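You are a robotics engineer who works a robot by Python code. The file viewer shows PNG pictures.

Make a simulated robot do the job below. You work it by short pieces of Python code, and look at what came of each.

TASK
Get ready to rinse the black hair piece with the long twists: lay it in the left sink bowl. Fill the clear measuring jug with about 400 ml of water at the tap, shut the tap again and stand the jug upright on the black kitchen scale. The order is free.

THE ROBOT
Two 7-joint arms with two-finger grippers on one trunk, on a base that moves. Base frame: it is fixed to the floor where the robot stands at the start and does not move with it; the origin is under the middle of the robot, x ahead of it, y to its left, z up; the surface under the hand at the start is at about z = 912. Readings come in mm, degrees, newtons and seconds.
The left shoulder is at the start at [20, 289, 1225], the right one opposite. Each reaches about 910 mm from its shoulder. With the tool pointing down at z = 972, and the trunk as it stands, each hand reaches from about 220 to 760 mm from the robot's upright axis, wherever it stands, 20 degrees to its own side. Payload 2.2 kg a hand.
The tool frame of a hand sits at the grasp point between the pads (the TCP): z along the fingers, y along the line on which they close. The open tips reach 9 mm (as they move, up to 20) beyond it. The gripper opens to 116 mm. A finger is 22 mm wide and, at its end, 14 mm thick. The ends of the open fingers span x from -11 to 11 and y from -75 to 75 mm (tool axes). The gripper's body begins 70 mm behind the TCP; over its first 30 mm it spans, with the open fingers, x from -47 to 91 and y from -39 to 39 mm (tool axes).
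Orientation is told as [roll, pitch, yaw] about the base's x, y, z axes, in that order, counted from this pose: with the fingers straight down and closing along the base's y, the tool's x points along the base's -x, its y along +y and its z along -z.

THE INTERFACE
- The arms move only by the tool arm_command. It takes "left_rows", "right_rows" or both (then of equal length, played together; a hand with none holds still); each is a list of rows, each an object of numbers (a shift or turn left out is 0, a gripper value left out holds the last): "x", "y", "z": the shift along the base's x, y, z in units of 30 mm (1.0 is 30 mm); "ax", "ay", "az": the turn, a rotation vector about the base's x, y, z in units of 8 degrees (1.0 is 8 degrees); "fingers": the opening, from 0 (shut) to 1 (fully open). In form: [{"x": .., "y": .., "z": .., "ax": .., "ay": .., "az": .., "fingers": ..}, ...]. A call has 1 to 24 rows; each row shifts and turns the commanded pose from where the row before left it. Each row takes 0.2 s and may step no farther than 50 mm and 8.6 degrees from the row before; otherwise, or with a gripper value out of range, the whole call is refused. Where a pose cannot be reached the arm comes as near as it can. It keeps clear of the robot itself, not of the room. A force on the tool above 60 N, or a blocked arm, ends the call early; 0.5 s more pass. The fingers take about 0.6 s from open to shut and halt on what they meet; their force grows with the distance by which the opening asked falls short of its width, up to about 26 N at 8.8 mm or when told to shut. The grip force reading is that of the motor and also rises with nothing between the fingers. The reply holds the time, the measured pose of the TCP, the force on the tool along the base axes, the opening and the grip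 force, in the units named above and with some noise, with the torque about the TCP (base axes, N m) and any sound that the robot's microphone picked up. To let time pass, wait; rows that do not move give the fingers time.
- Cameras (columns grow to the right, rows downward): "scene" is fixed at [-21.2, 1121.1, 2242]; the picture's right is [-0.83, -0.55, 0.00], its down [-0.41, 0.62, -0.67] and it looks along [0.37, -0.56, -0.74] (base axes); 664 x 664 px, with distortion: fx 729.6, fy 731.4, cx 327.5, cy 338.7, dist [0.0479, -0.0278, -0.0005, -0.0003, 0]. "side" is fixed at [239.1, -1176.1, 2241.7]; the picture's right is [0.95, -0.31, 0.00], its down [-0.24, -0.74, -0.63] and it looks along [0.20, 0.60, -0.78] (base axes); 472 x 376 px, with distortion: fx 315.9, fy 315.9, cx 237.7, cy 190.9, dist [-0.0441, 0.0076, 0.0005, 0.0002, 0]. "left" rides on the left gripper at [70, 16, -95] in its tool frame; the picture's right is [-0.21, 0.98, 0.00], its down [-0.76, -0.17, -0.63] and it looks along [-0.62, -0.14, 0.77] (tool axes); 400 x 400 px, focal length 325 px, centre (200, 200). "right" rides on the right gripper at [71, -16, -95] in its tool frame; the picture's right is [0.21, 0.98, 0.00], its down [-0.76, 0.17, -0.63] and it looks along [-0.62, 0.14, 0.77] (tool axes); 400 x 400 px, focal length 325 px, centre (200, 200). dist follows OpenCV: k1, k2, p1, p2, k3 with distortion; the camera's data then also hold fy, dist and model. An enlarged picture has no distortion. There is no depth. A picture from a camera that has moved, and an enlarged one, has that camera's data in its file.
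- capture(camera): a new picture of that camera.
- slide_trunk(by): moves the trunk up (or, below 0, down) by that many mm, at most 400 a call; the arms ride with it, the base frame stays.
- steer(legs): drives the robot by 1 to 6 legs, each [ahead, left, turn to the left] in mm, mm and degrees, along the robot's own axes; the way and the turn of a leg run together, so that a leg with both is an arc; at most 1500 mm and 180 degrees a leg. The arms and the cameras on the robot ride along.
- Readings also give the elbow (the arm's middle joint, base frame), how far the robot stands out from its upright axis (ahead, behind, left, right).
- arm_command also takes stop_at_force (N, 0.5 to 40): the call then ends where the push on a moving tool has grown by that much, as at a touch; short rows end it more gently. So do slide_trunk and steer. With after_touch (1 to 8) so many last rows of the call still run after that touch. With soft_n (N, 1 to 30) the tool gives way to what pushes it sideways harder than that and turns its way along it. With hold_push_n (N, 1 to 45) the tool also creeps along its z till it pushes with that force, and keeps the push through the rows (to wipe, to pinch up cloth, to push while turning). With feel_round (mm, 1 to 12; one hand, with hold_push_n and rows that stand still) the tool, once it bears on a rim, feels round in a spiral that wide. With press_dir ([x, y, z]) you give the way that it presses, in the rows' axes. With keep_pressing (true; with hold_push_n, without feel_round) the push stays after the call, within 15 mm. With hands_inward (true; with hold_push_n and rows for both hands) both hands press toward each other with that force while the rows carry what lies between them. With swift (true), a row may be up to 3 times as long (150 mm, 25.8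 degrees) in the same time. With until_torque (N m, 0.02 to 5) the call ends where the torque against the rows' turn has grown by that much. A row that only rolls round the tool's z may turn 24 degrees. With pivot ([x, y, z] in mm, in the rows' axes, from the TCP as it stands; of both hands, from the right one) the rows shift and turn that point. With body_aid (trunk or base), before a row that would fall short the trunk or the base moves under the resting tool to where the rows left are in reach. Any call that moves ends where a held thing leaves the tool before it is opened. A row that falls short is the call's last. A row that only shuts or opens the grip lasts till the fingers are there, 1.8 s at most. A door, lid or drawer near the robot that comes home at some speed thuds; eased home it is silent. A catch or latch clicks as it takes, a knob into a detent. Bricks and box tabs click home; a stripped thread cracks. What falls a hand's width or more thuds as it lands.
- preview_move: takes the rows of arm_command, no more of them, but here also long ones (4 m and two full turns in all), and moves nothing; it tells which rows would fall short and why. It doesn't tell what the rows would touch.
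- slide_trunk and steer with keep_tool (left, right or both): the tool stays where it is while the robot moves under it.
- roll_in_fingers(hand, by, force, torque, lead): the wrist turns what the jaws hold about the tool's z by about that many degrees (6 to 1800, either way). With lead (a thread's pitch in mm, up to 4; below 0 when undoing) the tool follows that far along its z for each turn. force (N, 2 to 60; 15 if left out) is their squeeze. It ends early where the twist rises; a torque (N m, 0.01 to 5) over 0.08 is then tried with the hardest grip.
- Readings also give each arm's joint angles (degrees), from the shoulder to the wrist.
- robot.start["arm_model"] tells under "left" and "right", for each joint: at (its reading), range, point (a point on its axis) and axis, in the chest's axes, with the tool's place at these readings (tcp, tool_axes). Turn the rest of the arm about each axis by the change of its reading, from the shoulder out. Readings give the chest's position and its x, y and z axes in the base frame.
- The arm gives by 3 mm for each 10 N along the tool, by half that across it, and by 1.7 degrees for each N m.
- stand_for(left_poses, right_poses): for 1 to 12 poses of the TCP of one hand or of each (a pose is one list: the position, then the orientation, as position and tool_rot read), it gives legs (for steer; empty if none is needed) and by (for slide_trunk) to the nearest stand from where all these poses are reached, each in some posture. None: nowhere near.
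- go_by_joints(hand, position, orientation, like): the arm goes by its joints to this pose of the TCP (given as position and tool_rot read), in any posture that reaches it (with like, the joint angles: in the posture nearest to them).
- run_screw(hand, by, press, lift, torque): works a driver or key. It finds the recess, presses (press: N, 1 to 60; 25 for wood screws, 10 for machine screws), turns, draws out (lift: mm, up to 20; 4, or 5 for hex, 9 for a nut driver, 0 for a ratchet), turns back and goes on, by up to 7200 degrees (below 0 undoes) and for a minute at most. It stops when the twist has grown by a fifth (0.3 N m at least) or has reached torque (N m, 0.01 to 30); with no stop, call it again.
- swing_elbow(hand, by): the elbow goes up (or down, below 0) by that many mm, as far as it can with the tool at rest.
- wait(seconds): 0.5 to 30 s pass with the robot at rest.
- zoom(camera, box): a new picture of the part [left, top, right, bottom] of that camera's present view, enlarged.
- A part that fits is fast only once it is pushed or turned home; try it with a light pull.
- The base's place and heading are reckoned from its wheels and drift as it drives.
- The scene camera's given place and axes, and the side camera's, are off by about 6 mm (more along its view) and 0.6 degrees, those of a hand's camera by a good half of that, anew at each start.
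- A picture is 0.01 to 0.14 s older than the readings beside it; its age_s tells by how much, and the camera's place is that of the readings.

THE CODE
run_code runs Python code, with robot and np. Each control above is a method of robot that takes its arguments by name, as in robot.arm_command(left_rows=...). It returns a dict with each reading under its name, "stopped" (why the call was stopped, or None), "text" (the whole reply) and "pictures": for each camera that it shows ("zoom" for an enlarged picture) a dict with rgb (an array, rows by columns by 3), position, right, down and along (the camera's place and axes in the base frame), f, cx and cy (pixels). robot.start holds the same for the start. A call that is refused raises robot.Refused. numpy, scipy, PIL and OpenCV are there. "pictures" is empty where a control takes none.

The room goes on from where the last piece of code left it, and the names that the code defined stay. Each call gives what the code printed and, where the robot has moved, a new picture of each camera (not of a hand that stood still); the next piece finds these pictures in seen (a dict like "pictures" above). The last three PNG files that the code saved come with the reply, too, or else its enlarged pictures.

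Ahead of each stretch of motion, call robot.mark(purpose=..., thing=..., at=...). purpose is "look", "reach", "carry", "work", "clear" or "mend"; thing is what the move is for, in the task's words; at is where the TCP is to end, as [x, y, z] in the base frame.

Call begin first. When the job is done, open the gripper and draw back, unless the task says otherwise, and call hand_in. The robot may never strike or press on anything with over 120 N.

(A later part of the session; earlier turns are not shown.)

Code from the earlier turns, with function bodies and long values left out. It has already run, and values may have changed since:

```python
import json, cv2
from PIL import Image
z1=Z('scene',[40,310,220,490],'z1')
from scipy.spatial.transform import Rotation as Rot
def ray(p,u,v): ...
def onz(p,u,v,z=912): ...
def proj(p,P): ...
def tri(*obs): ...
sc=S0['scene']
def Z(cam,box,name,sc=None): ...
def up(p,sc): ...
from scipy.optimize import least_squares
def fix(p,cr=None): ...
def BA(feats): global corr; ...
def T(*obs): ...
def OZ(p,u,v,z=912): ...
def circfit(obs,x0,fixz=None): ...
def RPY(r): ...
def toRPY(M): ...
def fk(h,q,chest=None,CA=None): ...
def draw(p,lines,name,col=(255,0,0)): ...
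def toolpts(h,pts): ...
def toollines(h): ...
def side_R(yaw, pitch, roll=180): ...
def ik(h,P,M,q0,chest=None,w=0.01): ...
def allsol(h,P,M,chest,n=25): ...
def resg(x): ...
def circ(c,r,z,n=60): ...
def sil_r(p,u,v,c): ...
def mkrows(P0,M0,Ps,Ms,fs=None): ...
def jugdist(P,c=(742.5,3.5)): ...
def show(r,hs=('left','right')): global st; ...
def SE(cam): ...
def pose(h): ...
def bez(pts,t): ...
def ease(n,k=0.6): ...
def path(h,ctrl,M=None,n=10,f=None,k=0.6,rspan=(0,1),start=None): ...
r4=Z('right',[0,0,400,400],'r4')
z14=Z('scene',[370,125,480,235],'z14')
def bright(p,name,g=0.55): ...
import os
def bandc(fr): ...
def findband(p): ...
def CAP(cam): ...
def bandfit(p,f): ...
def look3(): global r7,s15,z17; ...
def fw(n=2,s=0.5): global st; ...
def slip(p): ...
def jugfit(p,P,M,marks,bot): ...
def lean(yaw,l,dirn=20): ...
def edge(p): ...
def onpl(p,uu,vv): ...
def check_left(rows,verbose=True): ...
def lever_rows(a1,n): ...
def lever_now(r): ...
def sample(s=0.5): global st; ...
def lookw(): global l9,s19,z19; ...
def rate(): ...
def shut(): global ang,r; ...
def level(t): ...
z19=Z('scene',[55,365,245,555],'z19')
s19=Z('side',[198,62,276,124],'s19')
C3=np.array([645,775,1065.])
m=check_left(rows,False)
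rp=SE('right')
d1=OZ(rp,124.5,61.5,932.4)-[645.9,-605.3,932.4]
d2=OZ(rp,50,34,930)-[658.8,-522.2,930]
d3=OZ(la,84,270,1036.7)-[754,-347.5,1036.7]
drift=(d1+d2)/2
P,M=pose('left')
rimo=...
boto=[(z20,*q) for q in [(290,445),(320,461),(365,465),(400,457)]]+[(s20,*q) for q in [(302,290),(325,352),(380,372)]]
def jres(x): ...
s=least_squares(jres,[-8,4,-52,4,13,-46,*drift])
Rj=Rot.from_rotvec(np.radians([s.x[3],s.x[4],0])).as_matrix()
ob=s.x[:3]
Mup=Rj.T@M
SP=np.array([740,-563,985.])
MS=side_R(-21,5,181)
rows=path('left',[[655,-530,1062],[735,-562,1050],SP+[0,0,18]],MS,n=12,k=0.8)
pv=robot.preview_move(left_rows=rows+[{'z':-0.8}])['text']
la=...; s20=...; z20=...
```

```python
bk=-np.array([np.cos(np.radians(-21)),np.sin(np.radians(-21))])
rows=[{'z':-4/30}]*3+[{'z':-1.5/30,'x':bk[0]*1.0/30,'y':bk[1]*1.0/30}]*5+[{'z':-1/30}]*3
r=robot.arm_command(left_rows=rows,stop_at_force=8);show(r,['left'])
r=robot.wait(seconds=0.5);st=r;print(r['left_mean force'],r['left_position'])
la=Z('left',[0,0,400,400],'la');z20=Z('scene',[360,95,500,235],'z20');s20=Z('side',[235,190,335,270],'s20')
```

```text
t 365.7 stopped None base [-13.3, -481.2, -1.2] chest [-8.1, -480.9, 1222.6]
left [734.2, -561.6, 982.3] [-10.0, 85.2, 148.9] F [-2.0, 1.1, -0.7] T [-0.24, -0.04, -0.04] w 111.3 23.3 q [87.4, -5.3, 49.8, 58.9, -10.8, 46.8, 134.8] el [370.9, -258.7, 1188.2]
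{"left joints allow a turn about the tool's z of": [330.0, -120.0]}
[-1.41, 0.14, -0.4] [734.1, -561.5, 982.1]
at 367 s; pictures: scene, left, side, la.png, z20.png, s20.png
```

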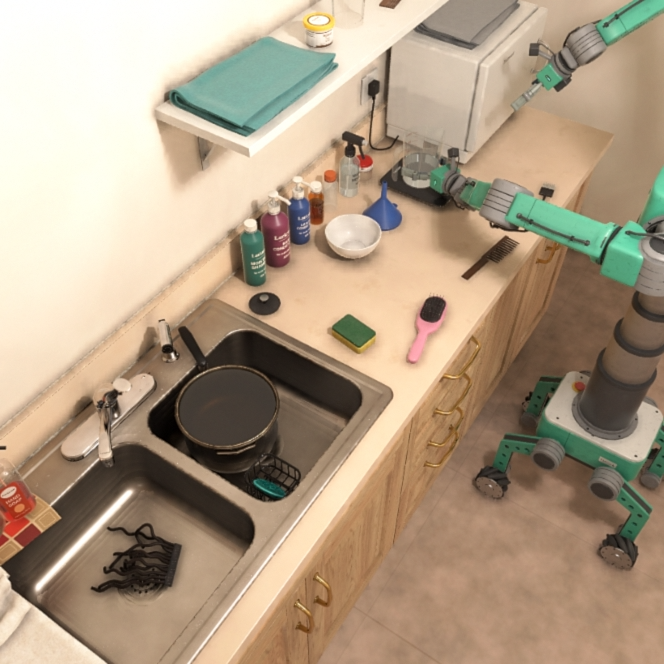

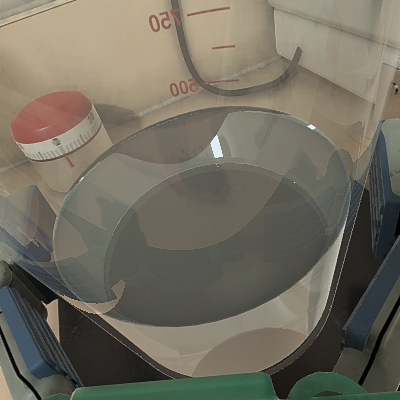

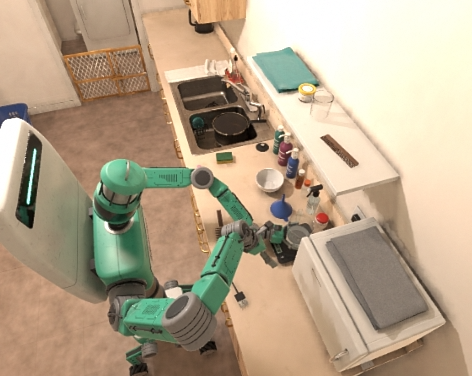

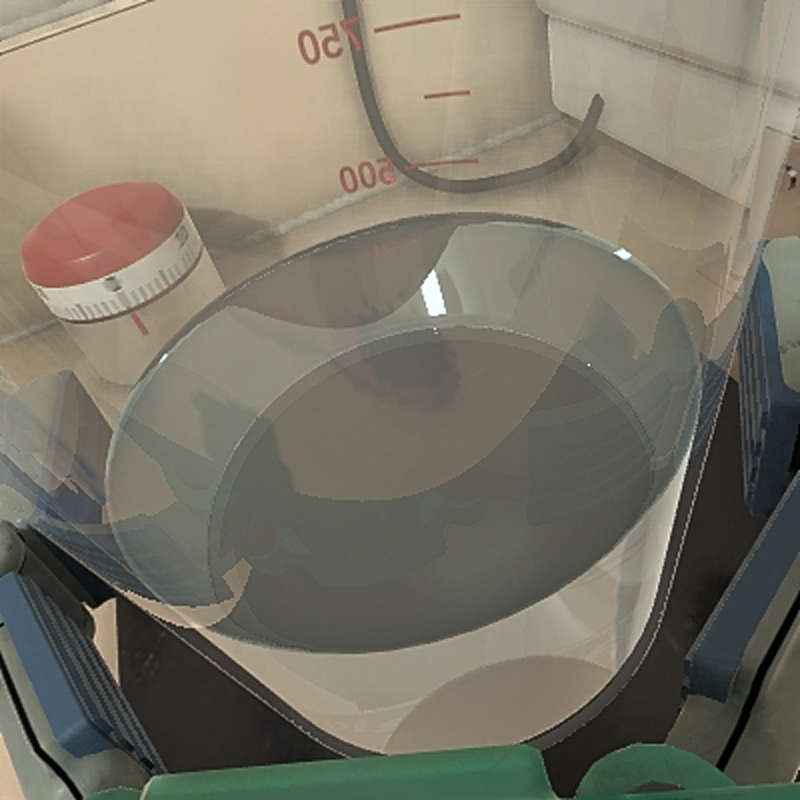

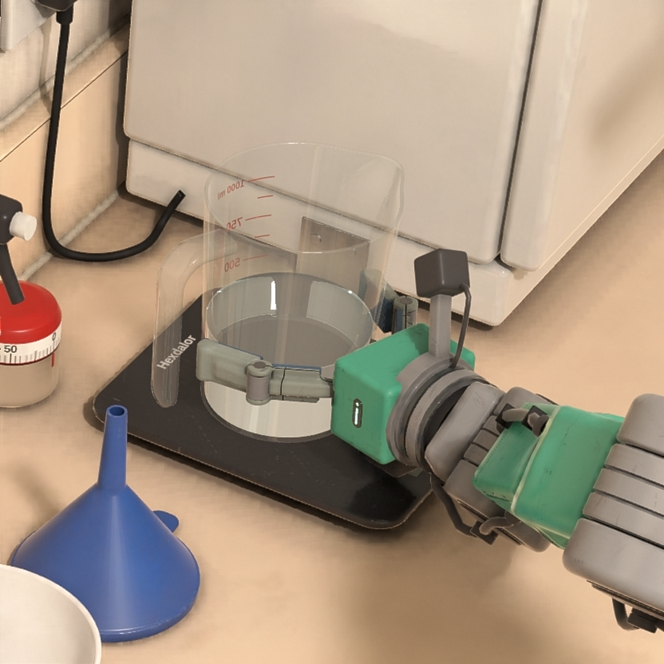

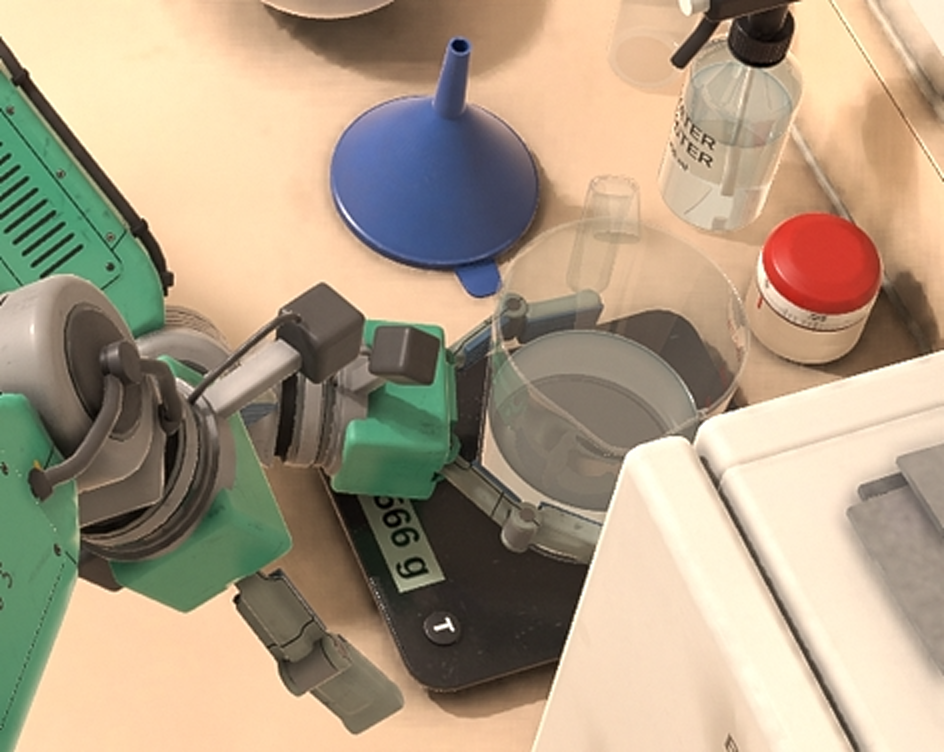

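```python
P,M=pose('left')
E1=P-M[:,2]*150+[0,0,60]
robot.mark(purpose='clear',thing='clear measuring jug',at=E1.tolist())
r=robot.arm_command(left_rows=[{'fingers':1.0},{},{}]);show(r,['left'])
P,M=pose('left')
ds=[3,8,16,28,44,64,87,110,130,144,150];hs=[0,0,0,0,1,6,17,32,46,56,60]
rows=mkrows(P,M,[P-M[:,2]*d+[0,0,h] for d,h in zip(ds,hs)],[M]*len(ds))
if r['left_grip_width']>113.5:
    r=robot.arm_command(left_rows=rows);show(r,['left'])
    r=robot.wait(seconds=1.5);st=r
la=Z('left',[0,0,400,400],'la');z20=Z('scene',[360,95,500,235],'z20');r20=Z('right',[0,0,200,200],'r20')
```

```text
t 370.0 stopped None base [-13.4, -481.2, -1.2] chest [-8.1, -481.0, 1222.6]
left [734.9, -561.0, 982.7] [-14.3, 85.0, 144.4] F [-1.1, -0.9, -0.6] T [-0.02, 0.01, 0.02] w 114.5 0.1 q [87.3, -5.2, 49.6, 59.0, -10.9, 47.0, 134.6] el [370.9, -254.1, 1182.6]
{'left_mean force': [0.14, -0.23, -0.55], 'right_mean force': [0.03, -0.13, 0.01], "left joints allow a turn about the tool's z of": [100.0, -120.0]}
t 372.7 stopped None base [-13.4, -481.2, -1.2] chest [-9.1, -481.1, 1222.4]
left [595.1, -506.1, 1054.3] [-14.1, 85.1, 144.7] F [0.1, 0.5, 0.7] T [-0.01, 0.03, 0.03] w 114.5 0.0 q [102.2, 9.2, 51.0, 104.7, -5.3, 71.5, 127.9] el [369.7, -165.2, 1281.6]
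{"left joints allow a turn about the tool's z of": [100.0, -150.0]}
at 375 s; pictures: scene, left, side, la.png, z20.png, r20.png
```

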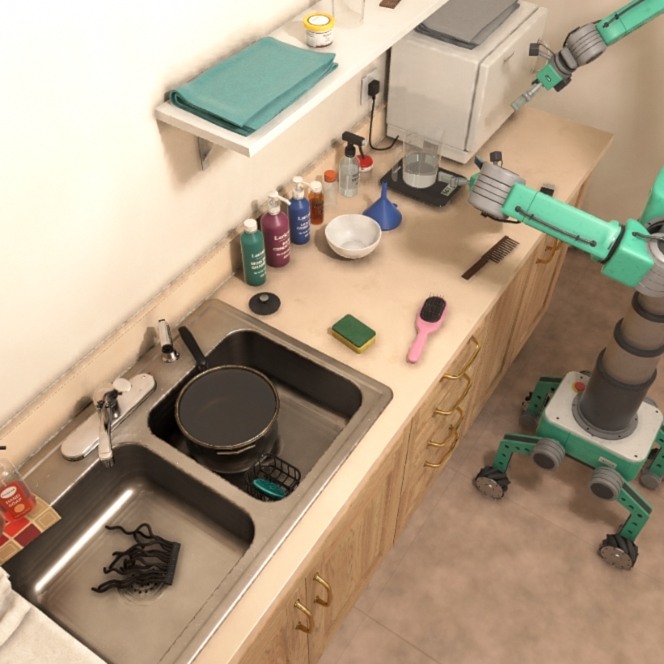

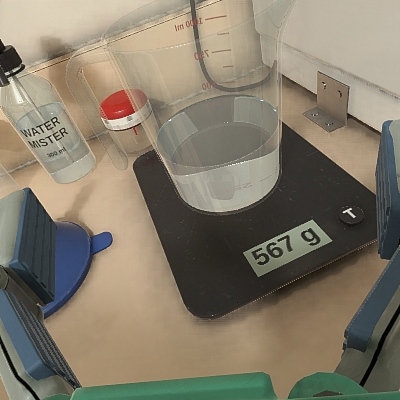

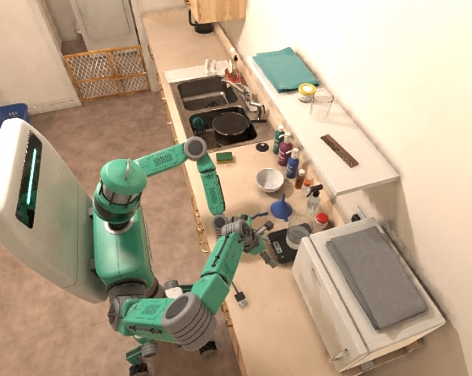

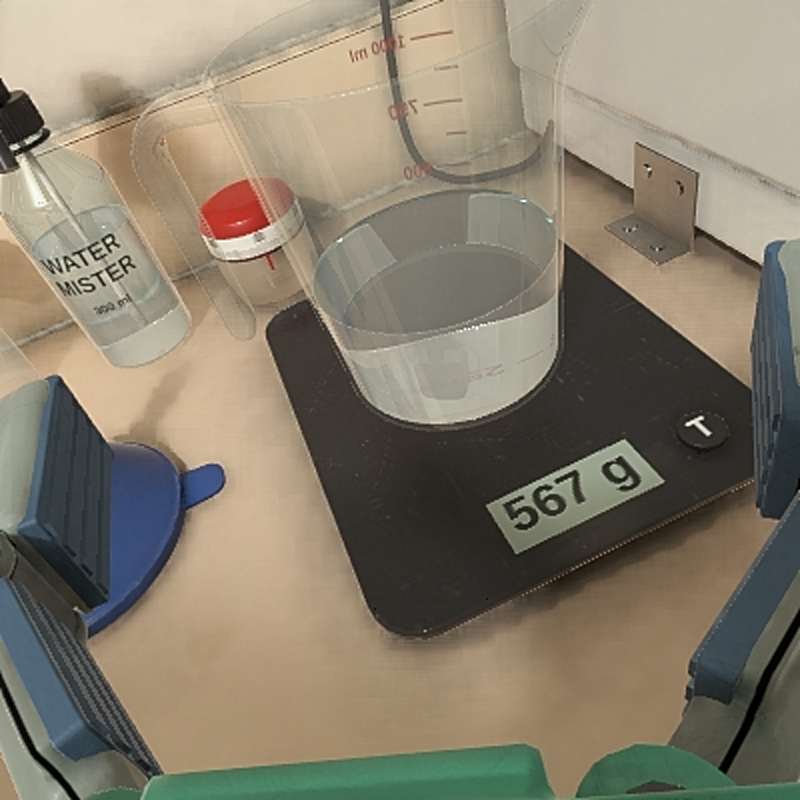

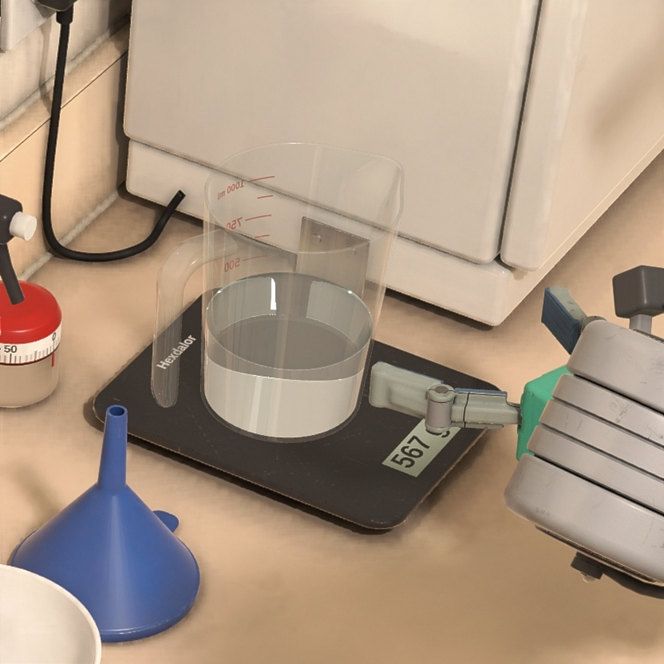

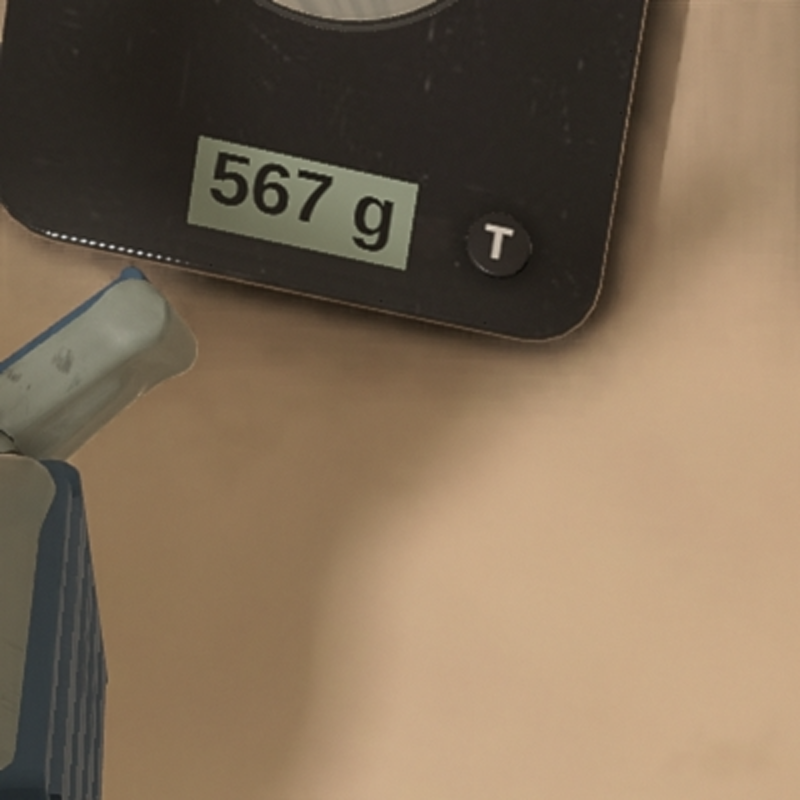

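```python
ims=[];fr=[]
for i in range(8):
    p=Z('scene',[75,495,205,625],'tmp');fr.append(p)
os.remove('tmp.png')
g=[cv2.cvtColor(p['rgb'],cv2.COLOR_RGB2GRAY).astype(np.float32) for p in fr]
t=g[0][220:480,470:560]
for k in g: print(cv2.minMaxLoc(cv2.matchTemplate(k[190:510,440:590],t,cv2.TM_CCOEFF_NORMED))[3],end=' ')
Image.fromarray(np.hstack([(255*(fr[i]['rgb']/255.)**.7).astype(np.uint8) for i in (0,7)])).save('seq.png')
zt=Z('scene',[40,310,220,490],'zt');Image.fromarray(np.hstack([z1['rgb'],zt['rgb']])).save('zt.png')
now=CAP('scene');Image.fromarray(np.clip(np.abs(now['rgb'].astype(int)-sc['rgb'].astype(int))*3,0,255).astype(np.uint8)).save('diff.png')
```

```text
(30, 30) (30, 30) (31, 31) (31, 30) (30, 30) (24, 30) (23, 27) (23, 26)
at 383 s; pictures: seq.png, zt.png, diff.png
```

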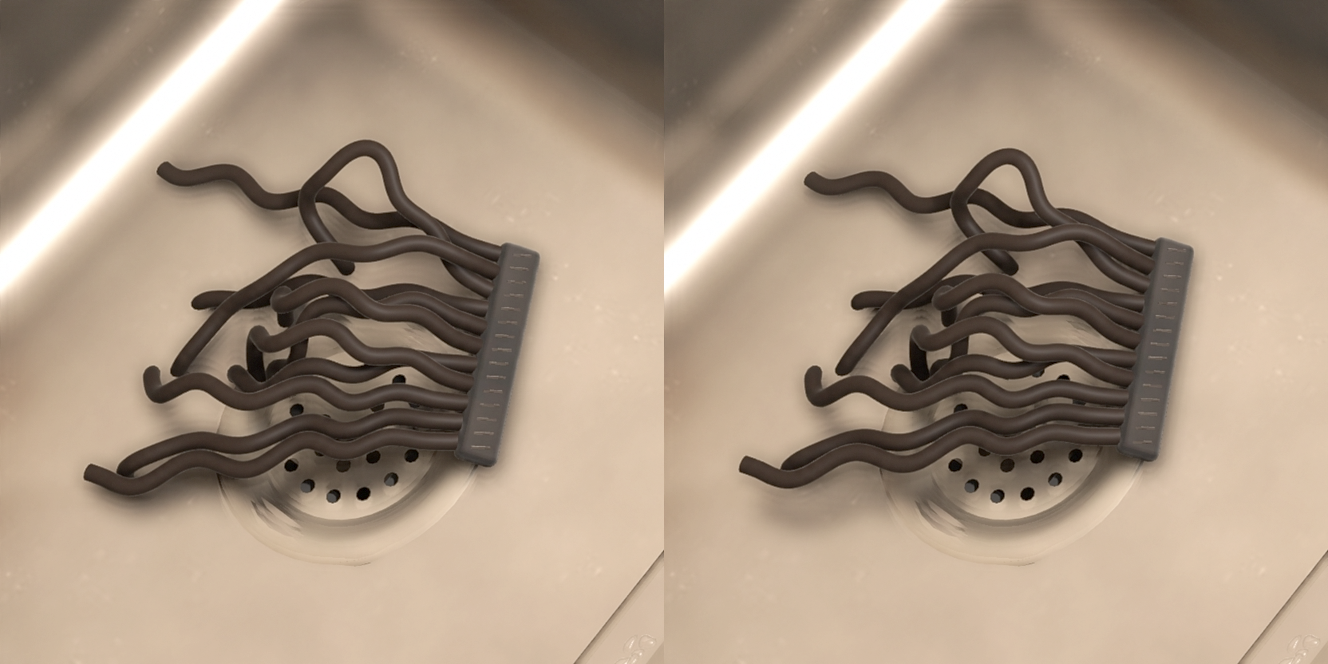

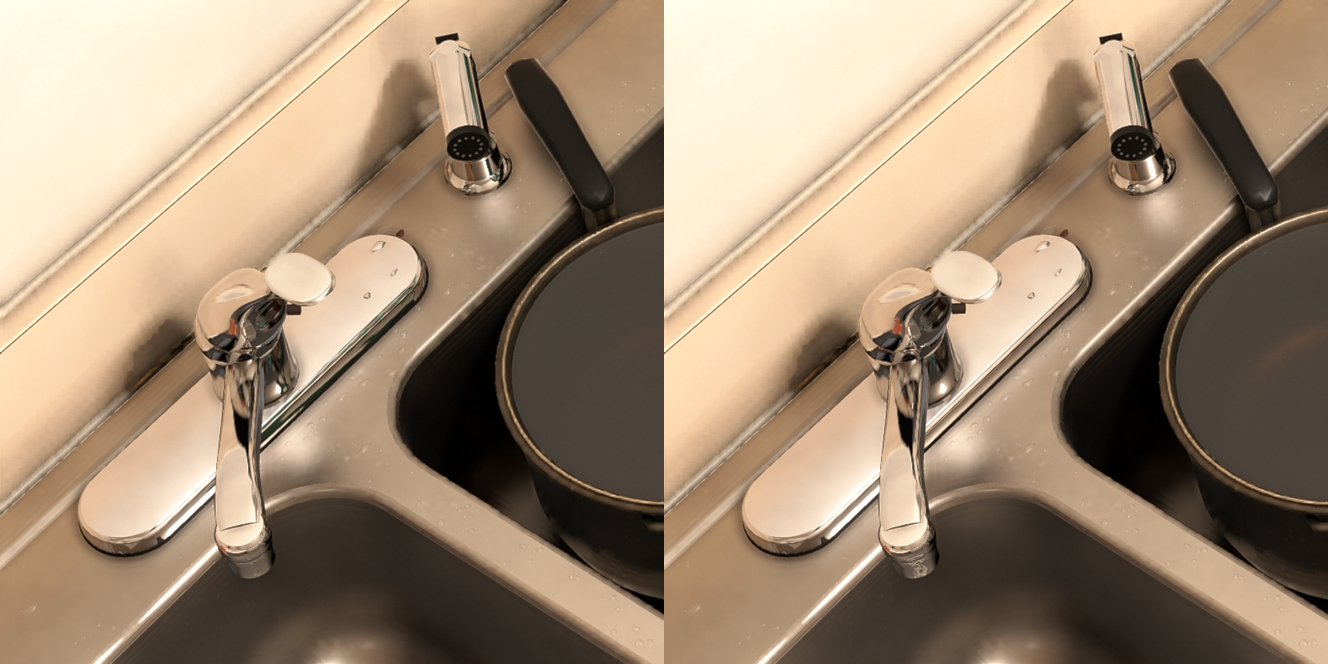

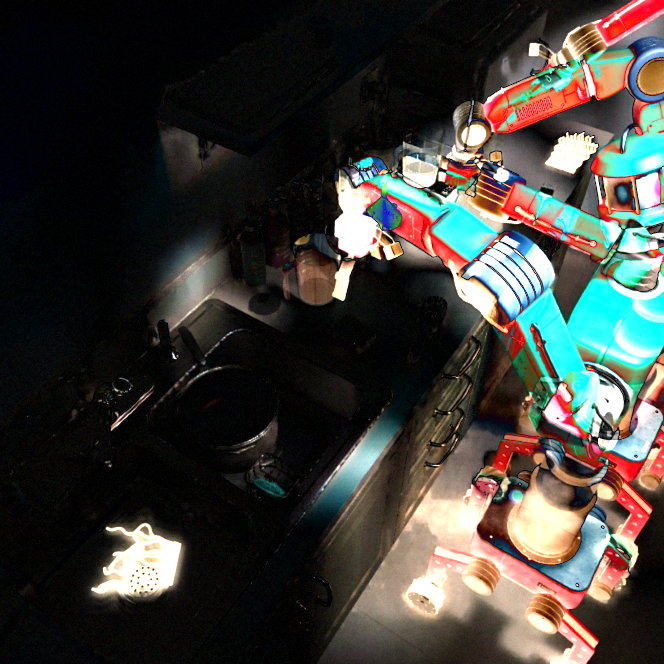

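Request:
hand_in()

```text
Handed in.
```

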